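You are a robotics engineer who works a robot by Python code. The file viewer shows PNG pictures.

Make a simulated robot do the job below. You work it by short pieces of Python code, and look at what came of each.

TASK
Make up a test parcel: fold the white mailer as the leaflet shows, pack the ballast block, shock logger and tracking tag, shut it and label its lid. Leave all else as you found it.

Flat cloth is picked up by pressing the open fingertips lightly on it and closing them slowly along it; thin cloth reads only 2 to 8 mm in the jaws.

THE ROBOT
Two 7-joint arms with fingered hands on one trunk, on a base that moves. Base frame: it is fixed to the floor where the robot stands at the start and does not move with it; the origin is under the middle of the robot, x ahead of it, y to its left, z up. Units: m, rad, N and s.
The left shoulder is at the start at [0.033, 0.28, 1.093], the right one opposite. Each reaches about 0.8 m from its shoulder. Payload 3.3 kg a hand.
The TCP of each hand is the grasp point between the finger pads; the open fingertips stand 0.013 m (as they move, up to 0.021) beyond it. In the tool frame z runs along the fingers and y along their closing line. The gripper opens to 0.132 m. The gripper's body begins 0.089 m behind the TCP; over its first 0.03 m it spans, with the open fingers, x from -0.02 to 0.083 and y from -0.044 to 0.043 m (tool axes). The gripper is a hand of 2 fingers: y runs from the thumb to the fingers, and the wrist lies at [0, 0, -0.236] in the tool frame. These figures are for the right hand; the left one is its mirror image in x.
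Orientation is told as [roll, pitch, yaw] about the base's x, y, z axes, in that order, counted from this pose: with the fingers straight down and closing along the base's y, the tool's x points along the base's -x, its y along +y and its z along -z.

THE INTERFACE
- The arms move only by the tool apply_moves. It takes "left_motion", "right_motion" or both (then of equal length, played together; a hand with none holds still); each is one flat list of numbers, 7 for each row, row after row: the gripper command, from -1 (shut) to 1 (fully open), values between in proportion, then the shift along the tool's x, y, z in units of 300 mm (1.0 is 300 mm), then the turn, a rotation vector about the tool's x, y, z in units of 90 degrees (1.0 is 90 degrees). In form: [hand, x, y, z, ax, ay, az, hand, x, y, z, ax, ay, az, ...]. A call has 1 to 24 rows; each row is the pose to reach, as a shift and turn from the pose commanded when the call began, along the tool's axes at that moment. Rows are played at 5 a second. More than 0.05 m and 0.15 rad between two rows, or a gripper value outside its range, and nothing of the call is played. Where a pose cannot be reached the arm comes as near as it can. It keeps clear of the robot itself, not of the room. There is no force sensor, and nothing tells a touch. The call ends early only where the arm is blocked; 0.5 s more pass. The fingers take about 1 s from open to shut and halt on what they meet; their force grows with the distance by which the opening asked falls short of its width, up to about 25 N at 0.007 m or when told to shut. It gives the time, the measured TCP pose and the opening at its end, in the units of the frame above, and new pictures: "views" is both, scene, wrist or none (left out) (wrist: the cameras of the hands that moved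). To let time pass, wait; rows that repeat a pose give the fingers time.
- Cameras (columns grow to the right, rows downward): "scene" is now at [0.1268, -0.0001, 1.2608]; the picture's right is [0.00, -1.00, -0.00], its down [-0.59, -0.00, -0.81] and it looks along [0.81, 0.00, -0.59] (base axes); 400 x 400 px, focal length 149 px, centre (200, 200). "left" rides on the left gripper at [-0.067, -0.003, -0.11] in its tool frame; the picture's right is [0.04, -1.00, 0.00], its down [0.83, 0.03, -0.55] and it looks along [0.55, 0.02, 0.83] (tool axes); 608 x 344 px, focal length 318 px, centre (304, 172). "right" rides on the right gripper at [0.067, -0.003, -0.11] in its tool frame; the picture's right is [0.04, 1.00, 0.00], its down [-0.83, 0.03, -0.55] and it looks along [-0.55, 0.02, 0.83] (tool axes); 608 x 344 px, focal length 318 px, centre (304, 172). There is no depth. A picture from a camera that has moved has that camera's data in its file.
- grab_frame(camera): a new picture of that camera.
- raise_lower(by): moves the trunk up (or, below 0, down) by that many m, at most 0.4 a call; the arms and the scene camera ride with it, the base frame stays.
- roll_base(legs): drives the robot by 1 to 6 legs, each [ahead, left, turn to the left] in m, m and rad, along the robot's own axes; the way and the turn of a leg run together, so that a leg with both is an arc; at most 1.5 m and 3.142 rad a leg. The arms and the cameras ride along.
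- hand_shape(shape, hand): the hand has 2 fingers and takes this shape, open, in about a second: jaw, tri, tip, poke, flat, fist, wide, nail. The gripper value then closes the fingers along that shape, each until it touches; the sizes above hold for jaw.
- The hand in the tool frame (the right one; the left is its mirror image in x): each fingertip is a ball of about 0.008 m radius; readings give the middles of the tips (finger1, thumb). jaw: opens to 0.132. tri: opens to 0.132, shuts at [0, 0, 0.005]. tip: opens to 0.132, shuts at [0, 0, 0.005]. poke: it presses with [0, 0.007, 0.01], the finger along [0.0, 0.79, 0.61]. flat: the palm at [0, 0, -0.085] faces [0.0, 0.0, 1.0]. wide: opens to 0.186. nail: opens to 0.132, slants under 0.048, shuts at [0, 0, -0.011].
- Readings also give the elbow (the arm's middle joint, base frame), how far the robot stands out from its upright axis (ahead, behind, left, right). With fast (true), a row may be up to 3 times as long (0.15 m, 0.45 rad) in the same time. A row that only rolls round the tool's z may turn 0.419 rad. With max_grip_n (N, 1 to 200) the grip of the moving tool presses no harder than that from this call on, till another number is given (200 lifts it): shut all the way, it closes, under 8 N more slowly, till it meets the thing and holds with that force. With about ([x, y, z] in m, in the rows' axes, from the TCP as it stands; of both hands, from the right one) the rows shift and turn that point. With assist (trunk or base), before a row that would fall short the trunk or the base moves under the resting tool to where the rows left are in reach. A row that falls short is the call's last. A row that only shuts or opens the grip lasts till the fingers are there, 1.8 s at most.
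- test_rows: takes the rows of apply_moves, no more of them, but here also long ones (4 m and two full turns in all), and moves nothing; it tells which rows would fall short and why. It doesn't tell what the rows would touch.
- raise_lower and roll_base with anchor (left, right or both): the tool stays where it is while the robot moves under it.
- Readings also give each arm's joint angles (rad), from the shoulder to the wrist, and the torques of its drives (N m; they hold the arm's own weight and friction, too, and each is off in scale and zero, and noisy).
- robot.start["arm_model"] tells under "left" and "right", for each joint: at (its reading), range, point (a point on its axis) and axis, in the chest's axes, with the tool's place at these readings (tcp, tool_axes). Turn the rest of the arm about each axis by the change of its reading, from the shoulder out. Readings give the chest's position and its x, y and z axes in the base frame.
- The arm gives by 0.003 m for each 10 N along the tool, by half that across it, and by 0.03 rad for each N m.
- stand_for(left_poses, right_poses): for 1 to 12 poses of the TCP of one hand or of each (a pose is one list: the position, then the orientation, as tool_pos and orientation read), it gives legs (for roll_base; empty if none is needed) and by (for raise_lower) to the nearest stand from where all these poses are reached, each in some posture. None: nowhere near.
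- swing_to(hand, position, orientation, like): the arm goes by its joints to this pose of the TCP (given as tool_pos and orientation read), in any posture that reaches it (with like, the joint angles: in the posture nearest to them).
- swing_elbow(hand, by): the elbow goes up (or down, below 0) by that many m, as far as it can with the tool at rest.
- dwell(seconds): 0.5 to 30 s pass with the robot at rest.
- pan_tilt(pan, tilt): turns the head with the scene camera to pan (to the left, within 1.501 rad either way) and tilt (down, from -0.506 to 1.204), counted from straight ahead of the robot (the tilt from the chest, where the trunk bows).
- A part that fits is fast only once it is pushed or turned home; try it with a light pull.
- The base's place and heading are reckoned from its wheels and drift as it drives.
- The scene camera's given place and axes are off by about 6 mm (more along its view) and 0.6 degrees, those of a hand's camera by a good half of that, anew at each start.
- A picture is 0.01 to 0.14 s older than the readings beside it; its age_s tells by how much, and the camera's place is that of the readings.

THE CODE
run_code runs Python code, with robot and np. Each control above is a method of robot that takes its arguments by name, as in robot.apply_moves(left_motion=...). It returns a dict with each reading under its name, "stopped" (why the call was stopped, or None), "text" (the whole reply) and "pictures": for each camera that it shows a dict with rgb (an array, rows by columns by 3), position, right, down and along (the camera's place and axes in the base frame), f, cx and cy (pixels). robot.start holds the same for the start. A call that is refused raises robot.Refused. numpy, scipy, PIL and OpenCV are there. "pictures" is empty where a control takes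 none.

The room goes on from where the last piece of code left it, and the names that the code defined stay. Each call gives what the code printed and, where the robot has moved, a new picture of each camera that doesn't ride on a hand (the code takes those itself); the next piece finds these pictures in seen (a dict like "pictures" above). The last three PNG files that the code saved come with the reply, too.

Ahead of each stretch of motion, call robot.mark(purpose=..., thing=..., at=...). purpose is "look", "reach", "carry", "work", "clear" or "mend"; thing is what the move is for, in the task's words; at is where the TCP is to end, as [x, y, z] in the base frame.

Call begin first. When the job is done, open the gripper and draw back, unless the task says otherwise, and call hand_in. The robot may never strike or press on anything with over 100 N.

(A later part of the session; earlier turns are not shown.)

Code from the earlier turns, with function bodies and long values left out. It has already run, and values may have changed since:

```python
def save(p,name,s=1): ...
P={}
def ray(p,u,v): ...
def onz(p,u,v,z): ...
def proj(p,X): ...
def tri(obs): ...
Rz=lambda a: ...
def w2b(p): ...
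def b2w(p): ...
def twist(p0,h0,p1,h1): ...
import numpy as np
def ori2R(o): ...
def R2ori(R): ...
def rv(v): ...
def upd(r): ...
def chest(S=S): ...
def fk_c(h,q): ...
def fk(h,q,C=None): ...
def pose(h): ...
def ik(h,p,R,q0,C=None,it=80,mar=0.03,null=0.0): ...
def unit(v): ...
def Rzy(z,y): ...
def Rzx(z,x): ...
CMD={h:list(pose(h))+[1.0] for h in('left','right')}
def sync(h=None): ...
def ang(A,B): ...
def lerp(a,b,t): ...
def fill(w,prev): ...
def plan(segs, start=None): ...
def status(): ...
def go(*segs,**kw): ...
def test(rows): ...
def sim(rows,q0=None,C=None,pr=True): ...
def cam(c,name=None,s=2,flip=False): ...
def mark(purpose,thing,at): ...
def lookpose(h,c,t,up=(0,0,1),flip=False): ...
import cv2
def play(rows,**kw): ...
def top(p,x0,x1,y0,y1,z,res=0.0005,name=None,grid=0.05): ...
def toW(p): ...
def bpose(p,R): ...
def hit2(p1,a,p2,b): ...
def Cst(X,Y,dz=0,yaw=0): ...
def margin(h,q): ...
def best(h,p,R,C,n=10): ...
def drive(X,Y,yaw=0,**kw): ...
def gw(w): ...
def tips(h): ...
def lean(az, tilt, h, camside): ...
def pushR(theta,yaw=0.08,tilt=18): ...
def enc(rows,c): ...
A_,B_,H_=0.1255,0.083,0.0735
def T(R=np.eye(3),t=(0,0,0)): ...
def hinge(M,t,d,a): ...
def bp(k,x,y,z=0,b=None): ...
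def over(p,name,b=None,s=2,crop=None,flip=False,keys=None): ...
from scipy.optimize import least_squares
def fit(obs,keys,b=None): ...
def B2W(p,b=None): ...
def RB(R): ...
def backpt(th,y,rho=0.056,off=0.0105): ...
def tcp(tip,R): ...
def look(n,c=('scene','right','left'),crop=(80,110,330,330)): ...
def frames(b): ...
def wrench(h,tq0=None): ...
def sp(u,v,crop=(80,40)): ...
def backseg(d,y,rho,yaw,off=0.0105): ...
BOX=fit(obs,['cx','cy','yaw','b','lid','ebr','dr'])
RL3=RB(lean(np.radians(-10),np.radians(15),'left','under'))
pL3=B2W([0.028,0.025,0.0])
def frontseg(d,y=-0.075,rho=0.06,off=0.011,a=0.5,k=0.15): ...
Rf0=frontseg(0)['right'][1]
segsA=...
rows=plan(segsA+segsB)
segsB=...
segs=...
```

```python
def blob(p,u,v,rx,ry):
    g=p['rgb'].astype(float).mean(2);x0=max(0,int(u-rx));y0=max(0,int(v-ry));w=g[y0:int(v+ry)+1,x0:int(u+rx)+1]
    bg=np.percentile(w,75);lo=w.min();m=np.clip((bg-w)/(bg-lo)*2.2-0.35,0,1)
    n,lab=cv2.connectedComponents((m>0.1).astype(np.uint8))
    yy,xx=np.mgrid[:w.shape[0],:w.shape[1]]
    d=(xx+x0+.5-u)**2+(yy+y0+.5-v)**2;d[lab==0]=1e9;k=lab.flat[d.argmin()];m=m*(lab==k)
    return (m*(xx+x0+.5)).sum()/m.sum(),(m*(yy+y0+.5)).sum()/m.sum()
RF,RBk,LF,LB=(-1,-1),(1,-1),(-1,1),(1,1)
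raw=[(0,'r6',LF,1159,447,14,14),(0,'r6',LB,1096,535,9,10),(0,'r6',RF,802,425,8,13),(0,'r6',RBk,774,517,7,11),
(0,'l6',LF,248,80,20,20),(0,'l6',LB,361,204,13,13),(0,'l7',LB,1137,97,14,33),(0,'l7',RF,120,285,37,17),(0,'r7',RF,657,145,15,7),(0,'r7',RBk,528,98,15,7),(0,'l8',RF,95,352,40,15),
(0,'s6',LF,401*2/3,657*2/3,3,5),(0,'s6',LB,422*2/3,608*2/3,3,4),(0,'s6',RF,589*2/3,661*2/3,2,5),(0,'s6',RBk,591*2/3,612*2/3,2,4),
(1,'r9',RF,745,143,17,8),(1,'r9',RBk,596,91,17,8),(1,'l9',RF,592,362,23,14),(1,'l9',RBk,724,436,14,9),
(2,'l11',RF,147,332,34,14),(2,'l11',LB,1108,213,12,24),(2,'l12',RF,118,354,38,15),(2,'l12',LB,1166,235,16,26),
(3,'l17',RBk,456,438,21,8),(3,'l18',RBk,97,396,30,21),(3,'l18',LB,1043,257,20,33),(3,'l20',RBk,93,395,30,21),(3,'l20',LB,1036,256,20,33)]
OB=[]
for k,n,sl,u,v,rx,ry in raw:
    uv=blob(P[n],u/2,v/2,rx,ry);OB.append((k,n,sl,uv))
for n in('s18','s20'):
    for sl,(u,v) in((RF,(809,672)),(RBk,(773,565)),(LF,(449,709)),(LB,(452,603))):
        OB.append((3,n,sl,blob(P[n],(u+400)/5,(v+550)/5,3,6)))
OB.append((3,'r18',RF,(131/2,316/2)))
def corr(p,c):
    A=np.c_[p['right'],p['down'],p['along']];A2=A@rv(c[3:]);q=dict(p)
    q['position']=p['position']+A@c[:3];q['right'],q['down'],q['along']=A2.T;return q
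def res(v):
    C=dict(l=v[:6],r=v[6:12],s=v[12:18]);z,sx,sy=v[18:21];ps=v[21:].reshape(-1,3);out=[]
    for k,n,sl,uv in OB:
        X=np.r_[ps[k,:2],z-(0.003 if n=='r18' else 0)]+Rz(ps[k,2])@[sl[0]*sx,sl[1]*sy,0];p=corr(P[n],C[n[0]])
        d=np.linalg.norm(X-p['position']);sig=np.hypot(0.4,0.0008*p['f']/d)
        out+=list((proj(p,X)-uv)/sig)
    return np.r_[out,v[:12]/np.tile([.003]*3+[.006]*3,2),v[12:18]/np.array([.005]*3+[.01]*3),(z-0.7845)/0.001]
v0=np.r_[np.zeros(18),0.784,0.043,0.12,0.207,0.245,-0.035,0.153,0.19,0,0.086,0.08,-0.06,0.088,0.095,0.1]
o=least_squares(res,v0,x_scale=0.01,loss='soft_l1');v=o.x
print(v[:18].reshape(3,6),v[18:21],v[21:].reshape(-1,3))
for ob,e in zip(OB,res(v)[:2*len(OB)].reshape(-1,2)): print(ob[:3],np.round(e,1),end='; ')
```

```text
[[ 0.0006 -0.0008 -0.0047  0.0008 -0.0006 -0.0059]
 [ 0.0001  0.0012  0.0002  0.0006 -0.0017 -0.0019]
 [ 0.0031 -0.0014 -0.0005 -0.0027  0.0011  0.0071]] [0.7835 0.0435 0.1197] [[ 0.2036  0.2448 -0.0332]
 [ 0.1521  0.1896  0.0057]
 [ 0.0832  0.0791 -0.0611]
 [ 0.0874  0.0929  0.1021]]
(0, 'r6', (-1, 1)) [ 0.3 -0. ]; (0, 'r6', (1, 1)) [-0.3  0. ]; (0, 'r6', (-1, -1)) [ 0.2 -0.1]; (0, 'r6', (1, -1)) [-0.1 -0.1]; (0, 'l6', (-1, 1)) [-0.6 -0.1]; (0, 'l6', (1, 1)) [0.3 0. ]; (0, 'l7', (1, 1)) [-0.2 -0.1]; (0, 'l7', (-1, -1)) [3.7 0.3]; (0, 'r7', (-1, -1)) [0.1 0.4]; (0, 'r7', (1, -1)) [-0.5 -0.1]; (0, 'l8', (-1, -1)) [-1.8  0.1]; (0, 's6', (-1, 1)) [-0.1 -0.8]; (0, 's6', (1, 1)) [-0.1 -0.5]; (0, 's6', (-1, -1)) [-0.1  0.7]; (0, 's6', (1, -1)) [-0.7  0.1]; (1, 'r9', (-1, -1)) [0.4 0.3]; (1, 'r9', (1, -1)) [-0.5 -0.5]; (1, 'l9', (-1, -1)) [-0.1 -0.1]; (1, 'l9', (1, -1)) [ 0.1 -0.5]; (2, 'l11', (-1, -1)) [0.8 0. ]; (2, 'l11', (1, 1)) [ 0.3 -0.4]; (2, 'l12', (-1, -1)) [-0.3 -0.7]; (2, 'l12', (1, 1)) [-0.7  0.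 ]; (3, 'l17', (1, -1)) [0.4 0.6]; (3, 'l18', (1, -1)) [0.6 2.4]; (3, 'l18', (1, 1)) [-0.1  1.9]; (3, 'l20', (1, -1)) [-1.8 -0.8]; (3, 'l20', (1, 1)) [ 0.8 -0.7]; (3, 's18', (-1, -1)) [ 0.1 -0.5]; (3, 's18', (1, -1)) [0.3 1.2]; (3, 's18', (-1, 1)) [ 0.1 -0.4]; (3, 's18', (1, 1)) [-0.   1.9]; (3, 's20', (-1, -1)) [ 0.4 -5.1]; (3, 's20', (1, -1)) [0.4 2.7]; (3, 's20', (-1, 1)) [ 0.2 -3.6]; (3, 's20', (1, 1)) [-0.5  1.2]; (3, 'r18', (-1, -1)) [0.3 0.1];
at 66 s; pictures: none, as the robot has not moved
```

```python
CAL=dict(l=v[:6].copy(),r=v[6:12].copy(),s=v[12:18].copy())
_cam=cam
def cam(c,name=None,s=0,flip=False):
    p=corr(_cam(c,None,0),CAL[c[0]])
    if name: P[name]=p
    if s: save(p,c+'.png',s)
    return p
A_,B_=0.1245,0.0825
BOX.update(cx=0.0875,cy=0.093,yaw=0.102,z=0.7835,f=74,b=62,efl=-8,efr=-5)
def earseg(h,wall,e,th=None,hh=0.028,r=0.055,off=0.0105,k=None,down=0.6):
    s=1 if h=='left' else -1;w=-1 if wall=='f' else 1
    th=np.radians(BOX[wall] if th is None else th);e=np.radians(e)
    u=np.array([w*np.cos(th),0,np.sin(th)]);n=np.array([-w*np.sin(th),0,np.cos(th)]);o=np.array([0,s,0.])
    tip=np.array([w*B_,s*0.122,0])+hh*u+r*(np.cos(e)*o+np.sin(e)*n)-off*(-np.sin(e)*o+np.cos(e)*n)
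    if k is None: k=0.15*np.cos(e)
    camd=-n if wall=='f' else n
    R=RB(Rzx(-0.8*o-down*u+k*n,camd if h=='right' else -camd))
    return {h:(tcp(B2W(tip),R),R)}
segs=[earseg('right','f',-25,r=0.058)]+[earseg('right','f',e) for e in(0,25,50,75,100)]+[earseg('right','f',122,th=71),earseg('right','f',142,th=68)]
rows=plan(segs);sim(rows);test(rows)
mark('work','white mailer (fold in the right front ear)',segs[-1]['right'][0])
r=play(rows);status()
BOX['efr']=140
s21,r21,l21=look(21)
```

```text
right maxerr 0.0000 at 5/9 qend [ 1.42  1.01 -1.65  2.08 -0.58  0.23  0.7 ]
every row is in reach
right fingertips at the last pose, as now bent (base frame): [[0.336, 0.44, 0.831], [0.333, 0.433, 0.824]]
left p [0.115  0.1214 0.797 ] err [ 3.7 -2.2  7. ] aerr 0.012 w 0.0704 q [1.888, -0.164, -1.902, 1.534, -1.215, -0.007, 1.635] tq [2.94, 0.11, 1.69, 1.46, 0.84, 0.76, -0.08]
right p [ 0.0417 -0.0037  0.8279] err [-0.6 -2.5 -0.3] aerr 0.006 w 0.0 q [1.459, 1.042, -1.696, 2.121, -0.546, 0.223, 0.714] tq [7.24, -0.14, 4.41, 0.41, 0.83, 0.27, 0.01]
at 69 s; pictures: scene, scene.png, right.png, left.png
```

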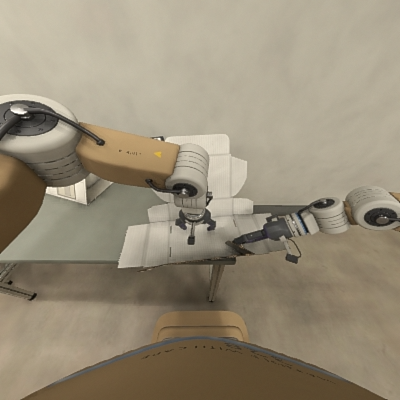

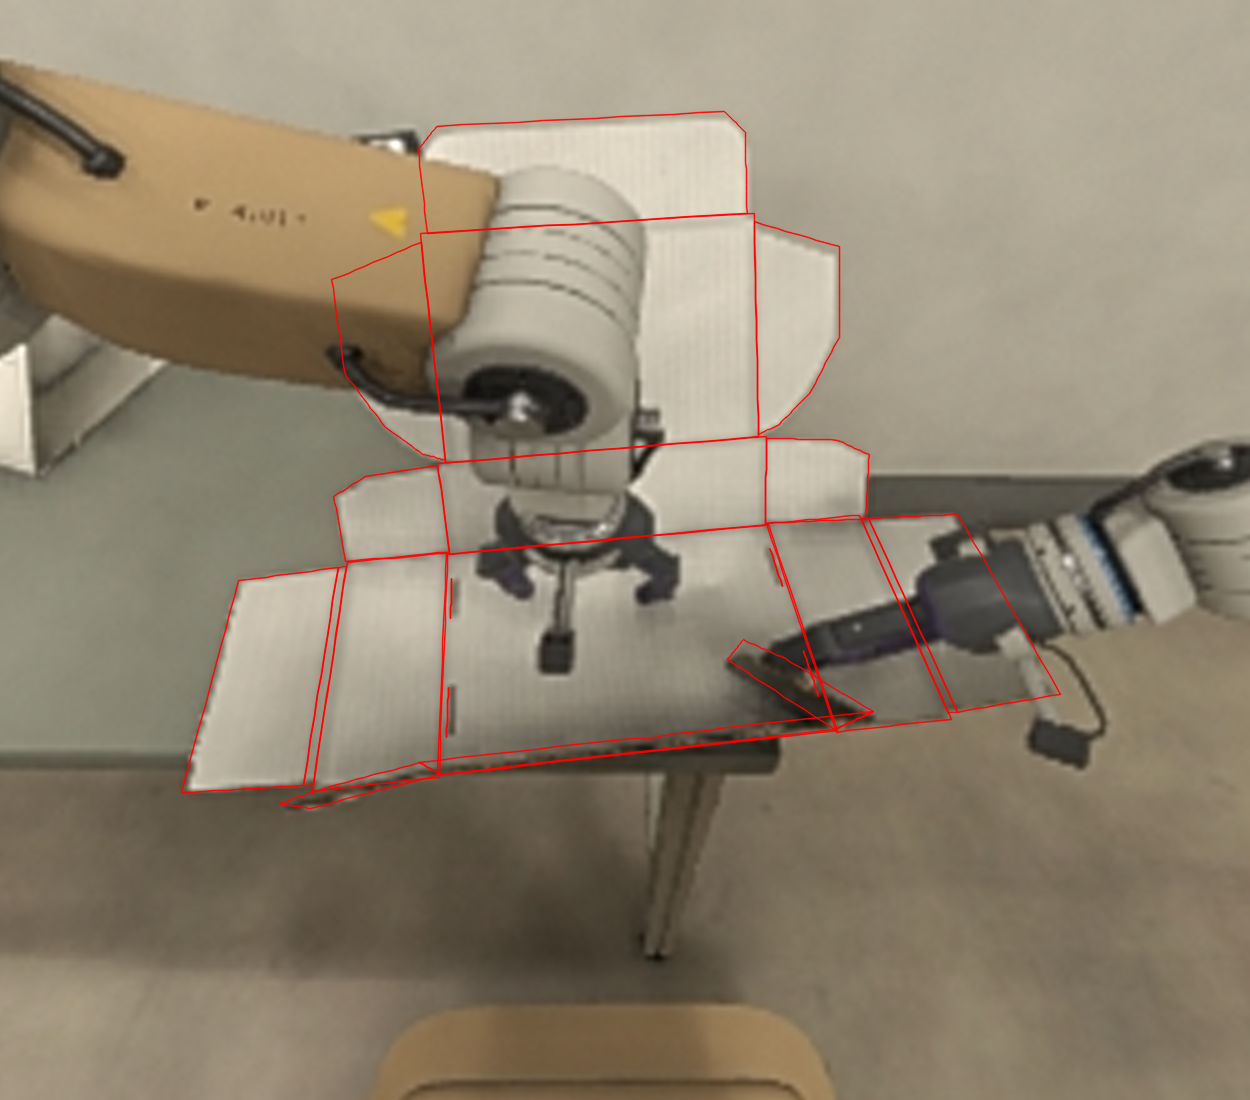

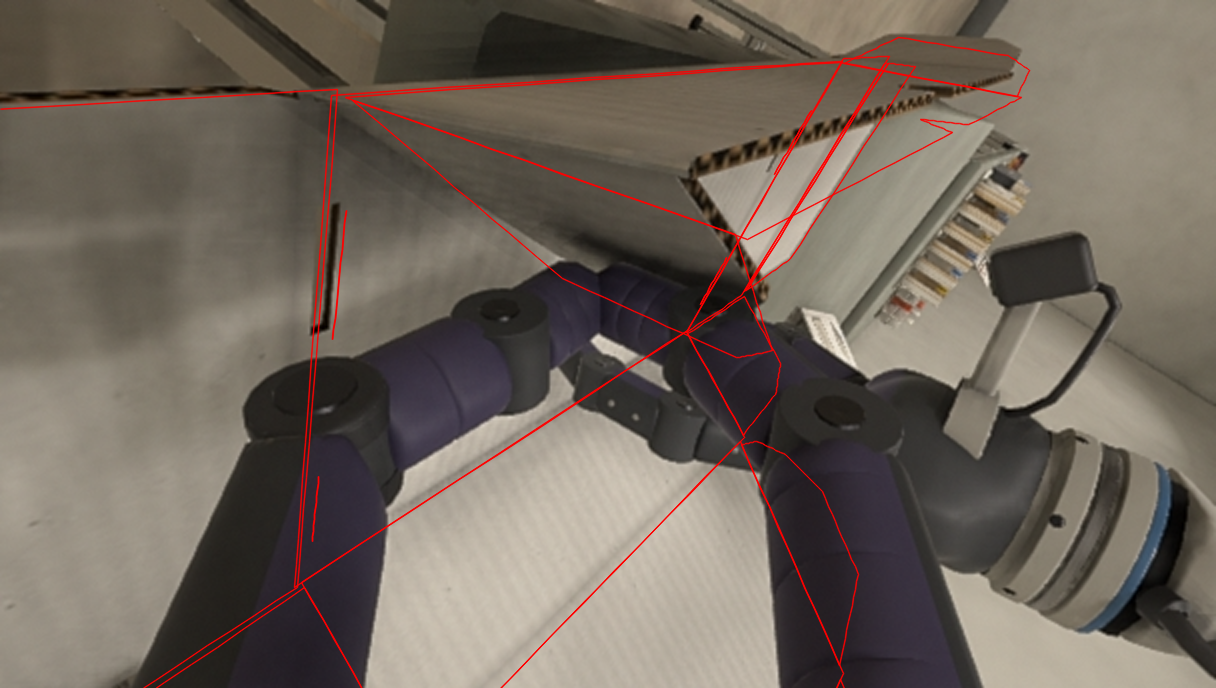

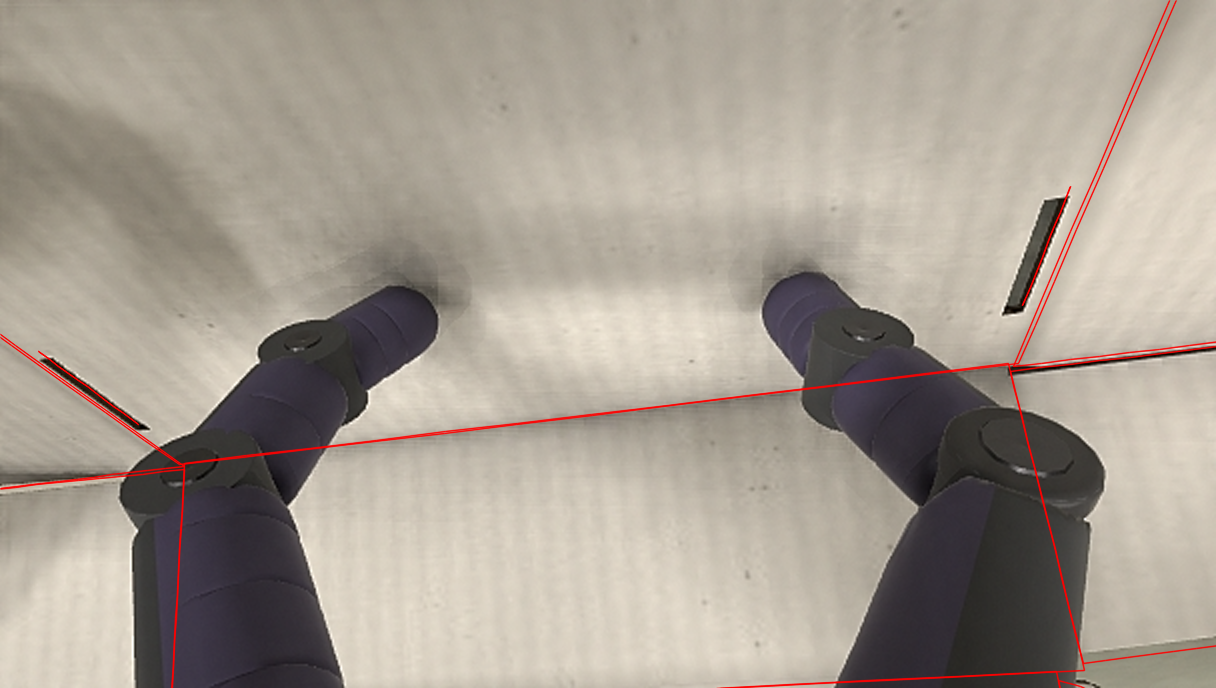

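```python
sA=[earseg('right','f',150,th=66)]
r=go(*sA)
Rb0=earseg('right','b',0)['right'][1]
mark('reach','white mailer (right back ear)',earseg('right','b',-15)['right'][0])
sB=[earseg('right','f',120,th=72,r=0.06,off=0.013),dict(right=(B2W([0.005,-0.16,0.05]),)),dict(right=(B2W([0.06,-0.222,0.045]),Rb0)),dict(right=(B2W([0.118,-0.222,0.028]),)),earseg('right','b',-10,hh=0.032)]
sC=[earseg('right','b',e,hh=0.03) for e in(10,35,60,85,108)]+[earseg('right','b',130,th=60,hh=0.03),earseg('right','b',149,th=57,hh=0.03)]
rows=plan(sB+sC);sim(rows);test(rows)
r=go(*sB);status()
BOX['efr']=70
s22,r22,l22=look(22)
```

```text
right maxerr 0.0703 at 11/21 qend [ 1.49 -0.09 -2.48  0.07 -1.26  1.83  0.62]
right hand would fall short: row 10, 11, 12, 13, 14, 15, 16 (row 10: the arm is stretched; short by 0.011 m and 0.105 rad; another posture of the arm reaches the last pose; with assist the robot looks for a place from which the rows are in reach)
right fingertips at the last pose, as now bent (base frame): [[0.422, 0.347, 0.834], [0.413, 0.346, 0.827]]
EXTRA {'right hand out of reach, approached as far as the arm can': 'row 10 (row 10: the arm is stretched; short by 0.011 m and 0.105 rad)'}
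left p [0.1151 0.1213 0.7971] err [ 3.7 -2.4  7.1] aerr 0.014 w 0.0708 q [1.894, -0.159, -1.897, 1.543, -1.216, -0.009, 1.639] tq [3.39, -0.53, 1.31, 0.93, 0.61, 0.83, -0.06]
right p [ 0.1616 -0.1152  0.8294] err [-60.6 -42.7  24.7] aerr 0.103 w 0.0 q [1.468, 0.276, -2.396, 0.211, -0.237, 1.939, 1.22] tq [11.75, -0.43, 1.02, -4.07, 0.28, 0.27, 0.11]
at 72 s; pictures: scene, scene.png, right.png, left.png
```

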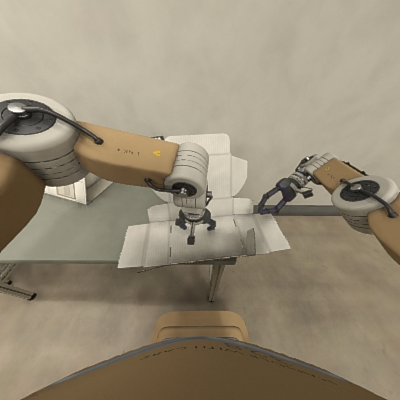

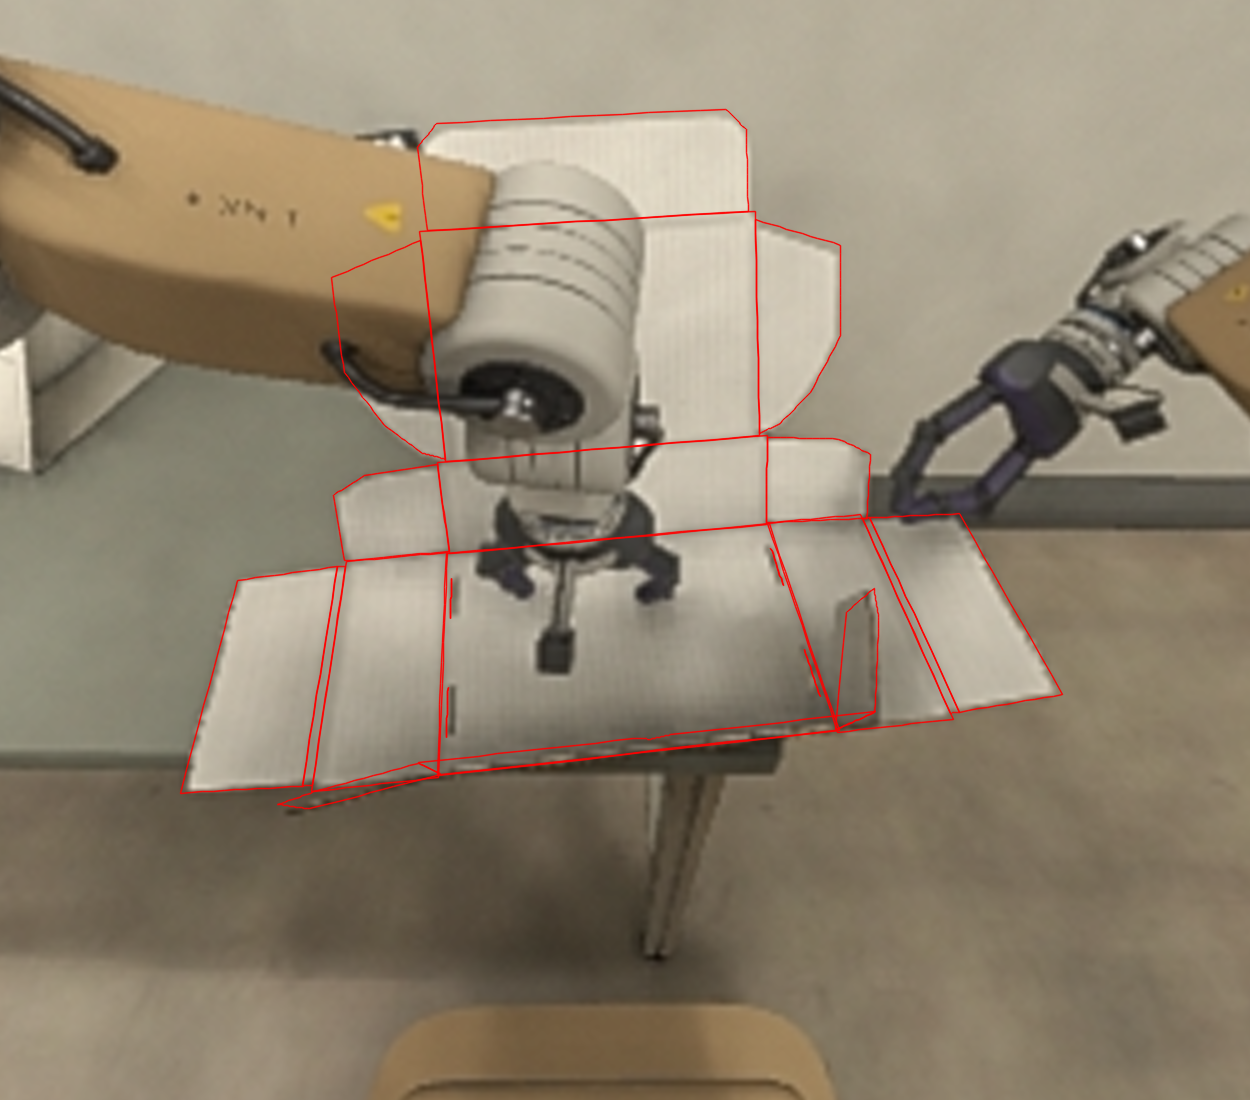

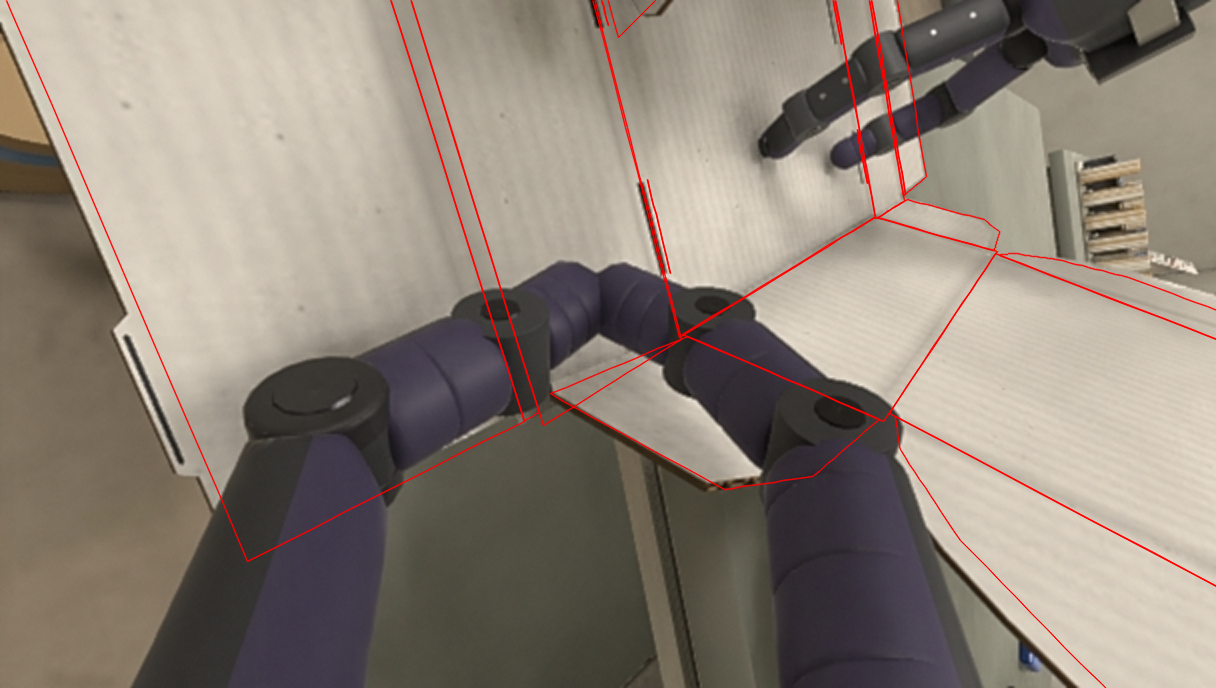

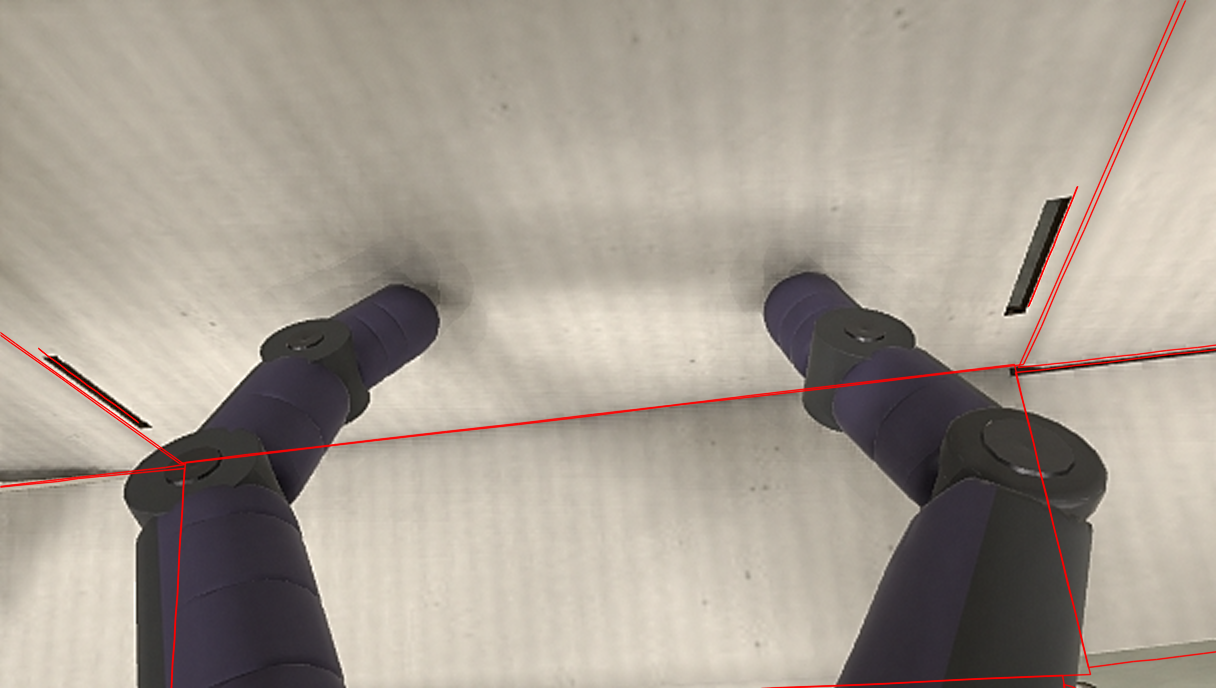

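```python
def cmdtips(h):
    r=robot.test_rows(**{h+'_motion':[CMD[h][2],0,0,0,0,0,0]})
    import re
    t=re.search(r'base frame\): (\[\[.*\]\])',r['text']).group(1)
    return np.array([b2w(x) for x in eval(t)])
print(cmdtips('right'),tips('right'))
sync('right')
def ok(rows):
    N=len(next(iter(rows.values())))
    idx=np.unique(np.linspace(0,N-1,min(N,24)).round().astype(int))
    r=robot.test_rows(**{h+'_motion':enc([rows[h][i] for i in idx],CMD[h]) for h in rows})
    good='every row is in reach' in r['text']
    if not good: print(r['text'])
    return good
def sgo(*segs,**kw):
    rows=plan(segs)
    if not ok(rows): raise RuntimeError('not in reach')
    return play(rows,**kw)
def play(rows,**kw):
    N=len(next(iter(rows.values())));i=0
    while i<N:
        n=min(24,N-i)
        a={h+'_motion':enc(rows[h][i:i+n],CMD[h]) for h in rows}
        r=upd(robot.apply_moves(**a,**kw))
        for h in rows: CMD[h]=list(rows[h][i+n-1])
        extra={k:v for k,v in r.items() if k not in robot.start and 'allow a turn' not in k}
        if r['stopped'] or extra:
            print('STOP',r['stopped'],extra,'chunk from',i); status(); raise RuntimeError('stopped')
        i+=n
    return r
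Re0=RB(Rzx([0.30,0.85,-0.42],[-1,0,0.25]))
def backear(e,th=62,hh=0.032):
    p,R=earseg('right','b',e,th=th,hh=hh)['right'];tip=p+R[:,2]*0.005
    R=lerp([p,Re0,0],[p,R,0],float(np.clip((e-20)/110,0,1))*0.8)[1]
    return dict(right=(tcp(tip,R),R))
sB=[dict(right=(B2W([0.075,-0.222,0.042]),Re0)),dict(right=(B2W([0.125,-0.218,0.032]),)),dict(right=(B2W([0.128,-0.185,0.03]),))]
sC=[backear(e) for e in(10,35,60,85,108)]+[backear(130,60),backear(150,56)]
rows=plan(sB+sC);q=sim(rows);print(np.round(q['right'][::2],2));print(ok(rows))
```

```text
[[ 0.1607 -0.1087  0.832 ]
 [ 0.1584 -0.1156  0.825 ]] [[ 0.1611 -0.1073  0.8313]
 [ 0.159  -0.115   0.8239]]
right maxerr 0.0002 at 6/15 qend [ 1.46  0.31 -1.37  0.68 -1.42  0.75  0.64]
[[ 1.51  0.27 -2.45  0.27 -0.79  1.87  0.69]
 [ 1.49  0.5  -1.75  0.49 -1.44  1.22  0.16]
 [ 0.92  0.8  -0.64  1.17 -1.29  0.48  0.49]
 [ 1.23  0.6  -1.02  0.62 -1.3   0.68  0.26]
 [ 0.92  0.65 -0.57  1.09 -1.32  0.34  0.45]
 [ 1.06  0.67 -0.73  1.13 -1.44  0.43  0.57]
 [ 1.25  0.57 -1.    1.08 -1.44  0.52  0.69]
 [ 1.46  0.31 -1.37  0.68 -1.42  0.75  0.64]]
True
at 72 s; pictures: scene
```

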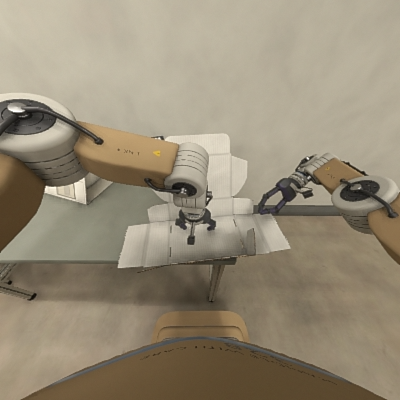

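```python
mark('work','white mailer (fold in the right back ear)',sC[-1]['right'][0])
r=sgo(*(sB+sC));status()
BOX['ebr']=145
s23,r23=look(23,('scene','right'))
```

```text
left p [0.1151 0.121  0.7971] err [ 3.8 -2.7  7.1] aerr 0.011 w 0.0707 q [1.895, -0.164, -1.897, 1.538, -1.22, -0.005, 1.639] tq [2.83, 0.4, 1.24, 1.49, 0.65, 0.96, -0.06]
right p [0.1658 0.0157 0.8345] err [-0.5 -1.2  1.2] aerr 0.006 w 0.0 q [1.473, 0.414, -1.445, 0.902, -1.25, 0.787, 0.845] tq [11.32, -0.64, 3.98, 0.08, 0.41, 0.27, 0.12]
at 76 s; pictures: scene, scene.png, right.png
```

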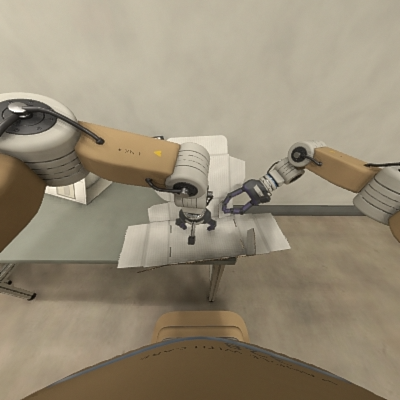

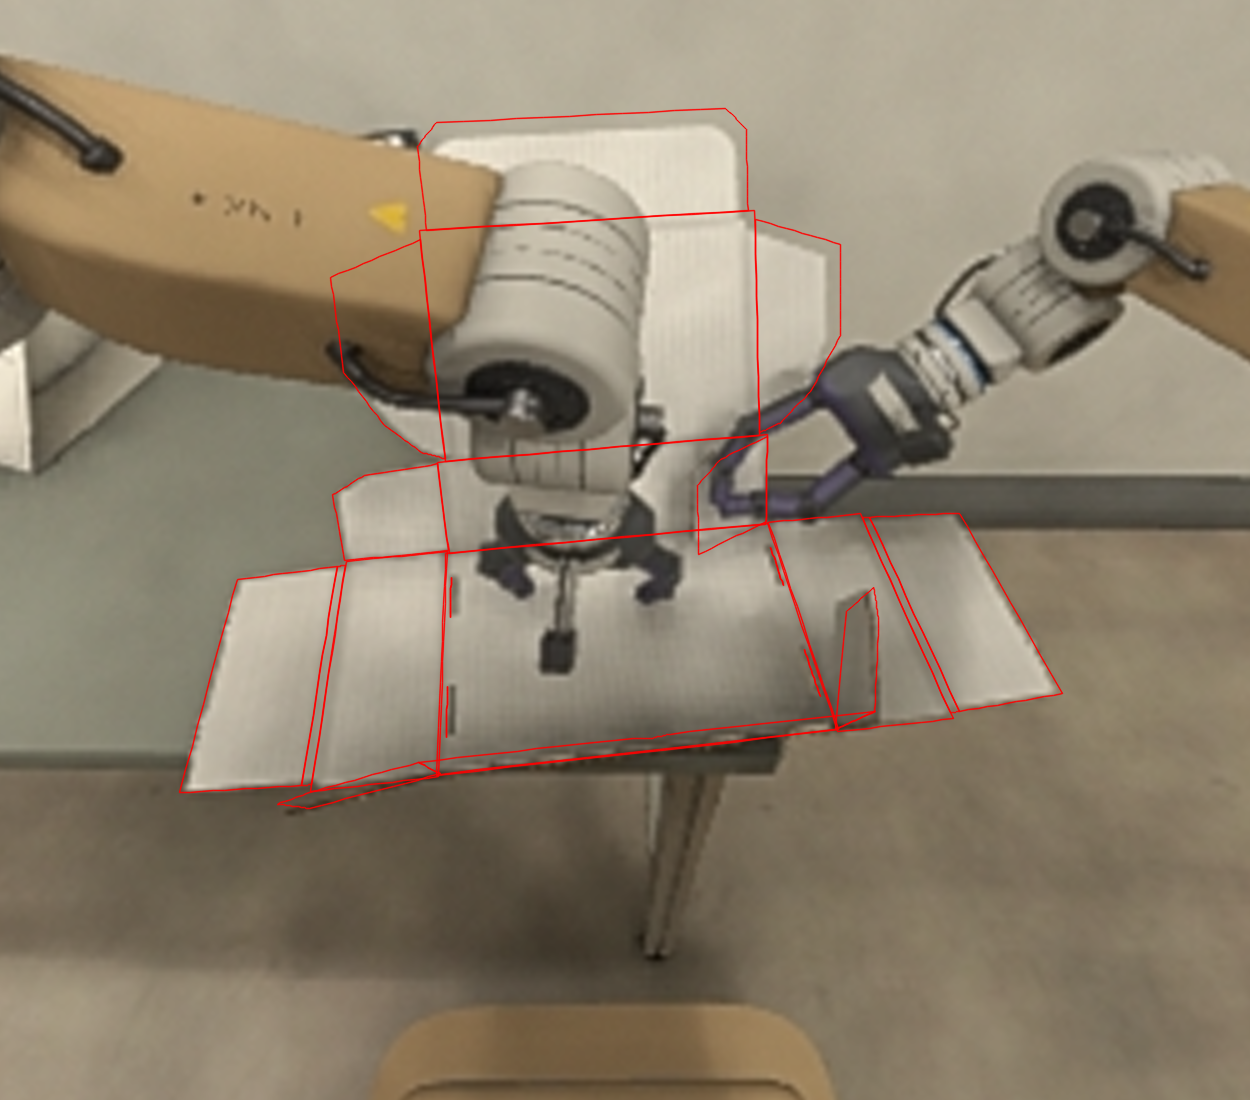

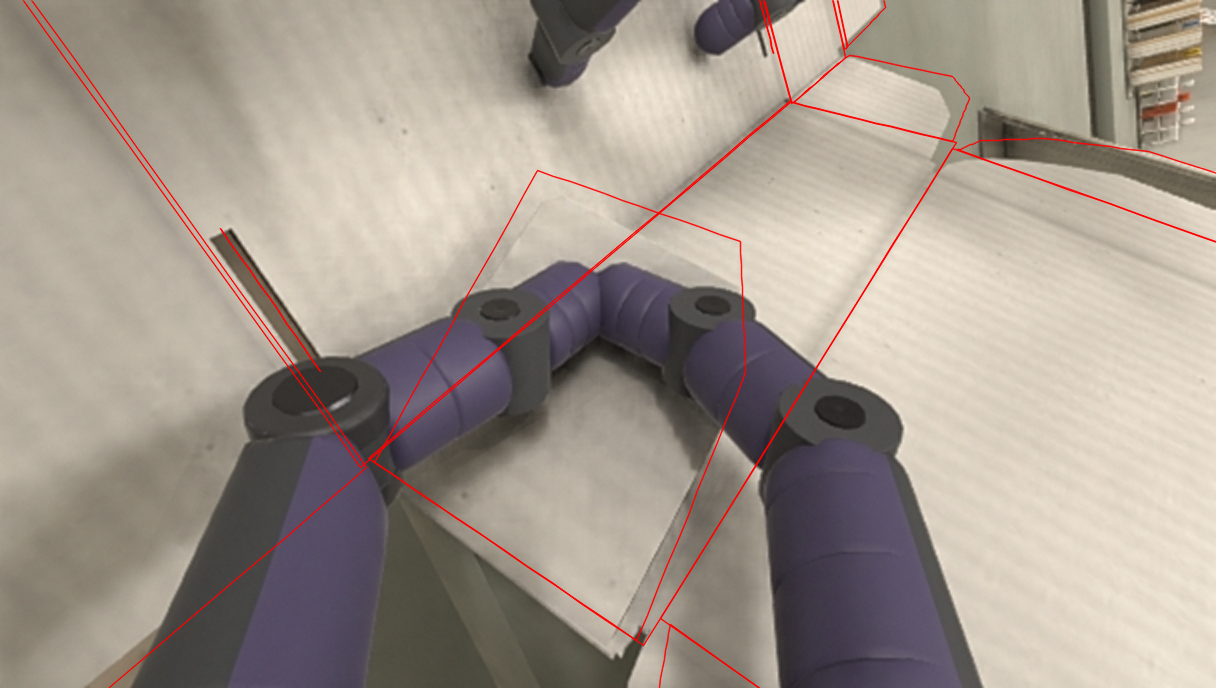

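```python
def sidepose(h,A,Bp,ln,x=0.0,width=None):
    s=1 if h=='left' else -1
    P3=lambda q: np.array([x,s*(A_+q[0]),q[1]])
    a,b=P3(A),P3(Bp);yv=unit(a-b)
    z0=np.cross([1,0,0],yv)*s
    z=z0*np.cos(ln)+np.array([1,0,0])*np.sin(ln)
    R=RB(Rzy(z,yv))
    wd=np.linalg.norm(a-b)-0.016 if width is None else width
    return {h:(tcp(B2W((a+b)/2),R),R,gw(max(wd,0)))}
def Apt(s,r=0.055,off=0.0105,H=0.0745):
    s=np.radians(s);return np.array([0,H])+0.006*np.array([-np.sin(s/2),np.cos(s/2)])+r*np.array([-np.sin(s),np.cos(s)])+off*np.array([np.cos(s),np.sin(s)])
pL4=B2W([0.015,0.05,0.0])
h='right'
st1=[sidepose(h,(w,z+0.07),(w,z),ln) for w,z,ln in[(0.125,-0.09,0.6),(0.115,-0.04,0.55),(0.098,-0.008,0.5),(0.065,0.03,0.45),(0.035,0.052,0.42),(0.0115,0.06,0.4)]]
print(st1[0]['right'][1])
sA=[backear(120,60),dict(right=(B2W([0.03,-0.14,0.075]),),left=(np.r_[CMD['left'][0][:2],0.806],)),
 dict(right=(B2W([0.01,-0.27,0.07]),RB(Rzx([0.45,0.85,-0.25],[-1,0,0])),gw(0.054)),left=(np.r_[pL4[:2],0.804],None,gw(0.045))),
 dict(**sidepose(h,(0.185,0.02),(0.185,-0.05),0.6),left=(np.r_[pL4[:2],0.797],)),dict(**sidepose(h,(0.178,-0.03),(0.178,-0.10),0.6),left=(np.r_[pL4[:2],0.790],)),st1[0]]
st2=[sidepose(h,Apt(s,r),(0.0115,zb),ln) for s,r,zb,ln in[(22,.055,.06,.38),(45,.055,.06,.35),(68,.055,.058,.3),(90,.055,.054,.28),(112,.054,.048,.25),(135,.053,.04,.22),(158,.051,.032,.2),(172,.05,.027,.2)]]
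rows=plan(sA+st1[1:]+st2);q=sim(rows);print(np.round(q['right'][::4],2));print(ok(rows))
```

```text
[[-0.8785  0.      0.4777]
 [ 0.4777  0.      0.8785]
 [ 0.      1.      0.    ]]
right maxerr 0.0002 at 10/38 qend [ 1.81  0.3  -1.7   1.9  -1.43 -0.07  1.5 ]
left maxerr 0.0002 at 0/38 qend [ 1.88 -0.09 -1.9   1.68 -1.23 -0.06  1.69]
[[ 1.4   0.55 -1.33  1.07 -1.25  0.72  0.82]
 [ 1.11  1.   -1.03  1.53 -1.04  0.65  0.84]
 [ 0.45  1.24 -0.82  1.55 -0.27  0.87  0.75]
 [ 0.4   0.9  -0.94  0.94 -0.11  1.26  0.68]
 [ 0.3   1.03 -0.82  1.43 -0.12  0.95  0.74]
 [ 0.42  1.1  -0.78  1.81 -0.22  0.69  0.87]
 [ 0.68  1.12 -0.82  2.03 -0.51  0.34  0.9 ]
 [ 1.09  0.96 -0.91  2.14 -1.03  0.02  1.08]
 [ 1.54  0.6  -1.25  2.08 -1.43 -0.13  1.39]
 [ 1.81  0.29 -1.69  1.9  -1.44 -0.06  1.51]]
True
at 76 s; pictures: scene
```

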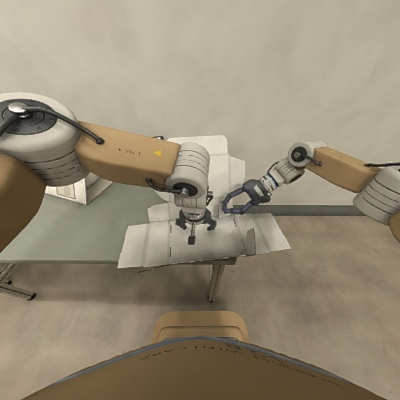

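```python
st1[0]=sidepose(h,(0.128,-0.03),(0.128,-0.10),0.6)
sA=[backear(120,60),dict(right=(B2W([0.03,-0.14,0.078]),),left=(np.r_[CMD['left'][0][:2],0.806],)),
 dict(right=(B2W([0.0,-0.305,0.06]),RB(Rzx([0.45,0.85,-0.2],[-1,0,0])),gw(0.054)),left=(np.r_[pL4[:2],0.804],None,gw(0.045))),
 dict(**sidepose(h,(0.188,0.02),(0.188,-0.05),0.6),left=(np.r_[pL4[:2],0.797],)),dict(**sidepose(h,(0.178,-0.03),(0.178,-0.10),0.6),left=(np.r_[pL4[:2],0.790],)),st1[0]]
mark('reach','white mailer (under the right side wall)',st1[0]['right'][0])
r=sgo(*sA);status()
BOX['ebr']=70
s24,r24=look(24,('scene','right'))
```

```text
left p [0.0997 0.1415 0.7969] err [ 2.4 -2.8  6.9] aerr 0.008 w 0.0451 q [1.906, -0.105, -1.901, 1.676, -1.225, -0.035, 1.705] tq [3.26, 1.12, 0.81, 1.0, 0.57, 0.53, 0.04]
right p [ 0.1111 -0.1634  0.7186] err [ 0.3 -0.8  0.1] aerr 0.006 w 0.0542 q [0.328, 0.918, -0.955, 1.178, 0.026, 1.059, 0.737] tq [5.99, 6.29, 3.22, 1.23, 0.56, 0.43, 0.08]
at 79 s; pictures: scene, scene.png, right.png
```

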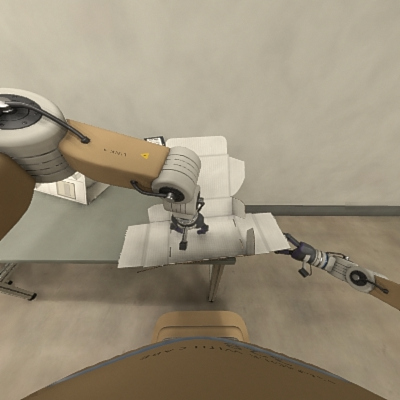

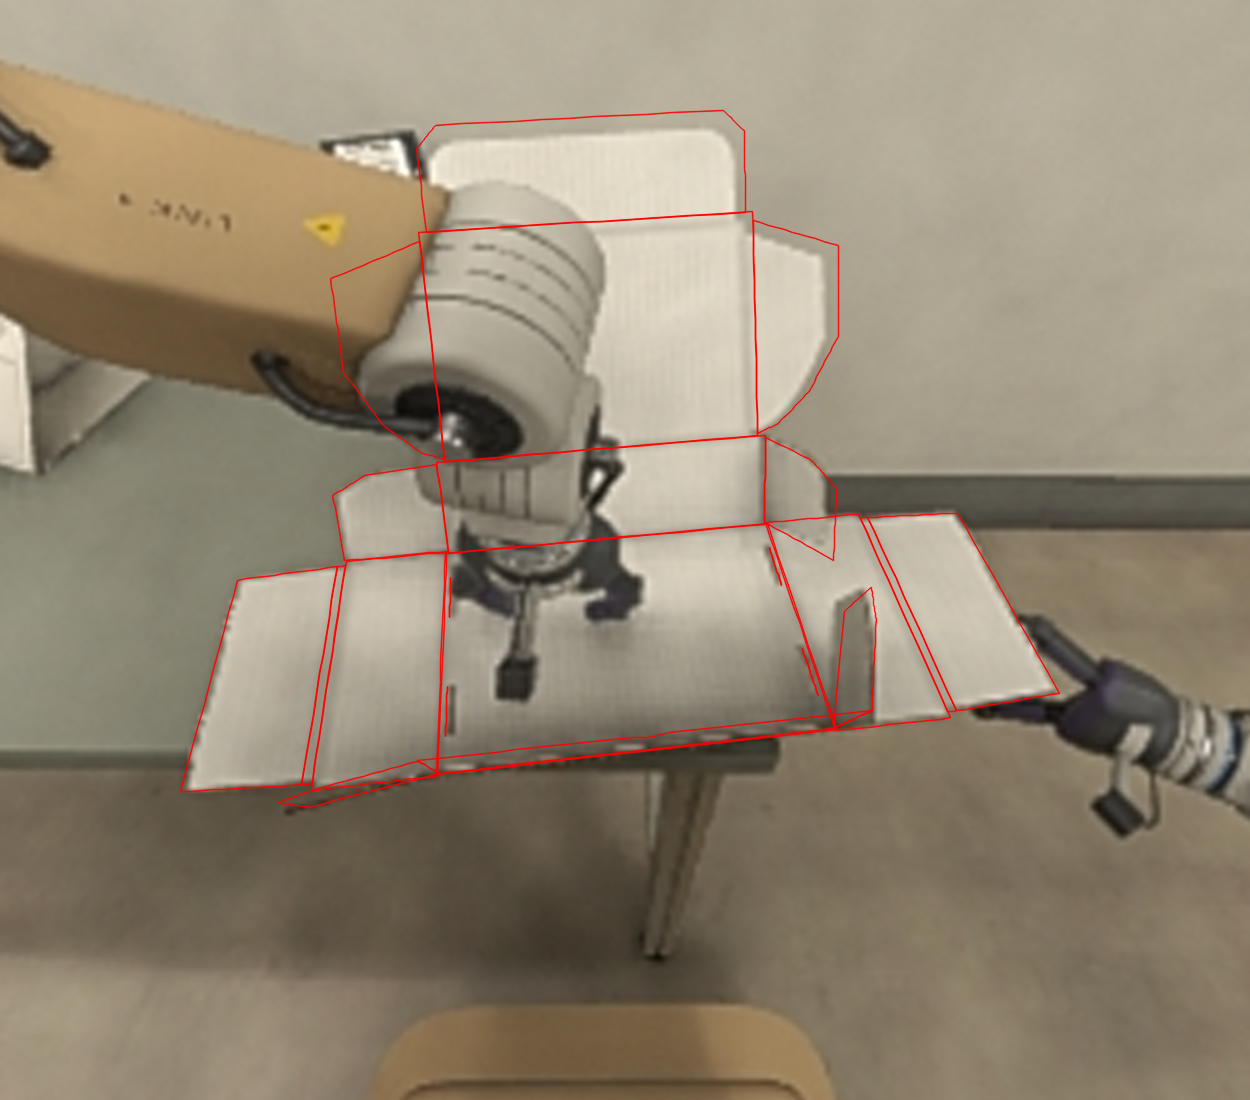

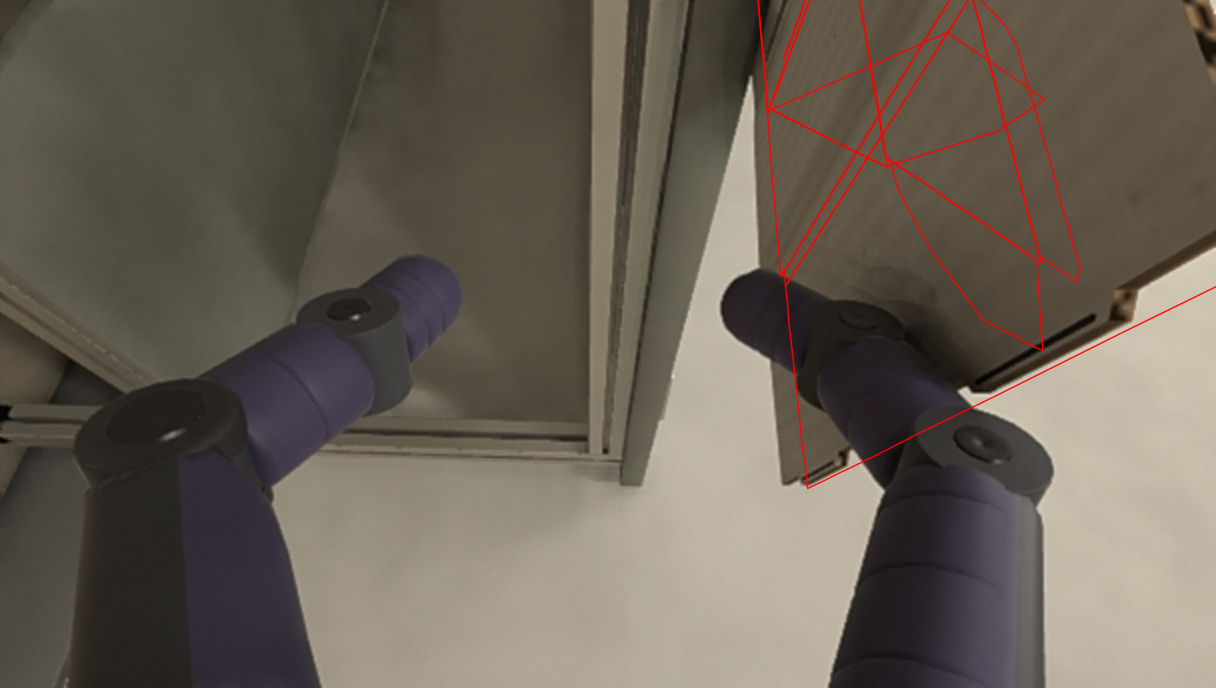

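```python
BOX['b']=54
mark('work','white mailer (raise the right side wall)',st1[-1]['right'][0])
r=sgo(*st1[1:]);status()
BOX.update(sr=90,ebr=92,efr=92)
s25,r25=look(25,('scene','right'))
```

```text
left p [0.1009 0.1424 0.7981] err [ 3.6 -1.9  8.1] aerr 0.005 w 0.0418 q [1.906, -0.099, -1.899, 1.679, -1.223, -0.037, 1.703] tq [3.04, -0.17, 0.7, 0.6, 0.9, 0.42, 0.07]
right p [ 0.0995 -0.0492  0.8793] err [-0.4 -2.1  0.8] aerr 0.004 w 0.0574 q [0.536, 1.115, -0.939, 1.878, -0.138, 0.62, 0.923] tq [6.61, 4.39, 4.41, 2.93, 0.78, 0.58, 0.08]
at 81 s; pictures: scene, scene.png, right.png
```

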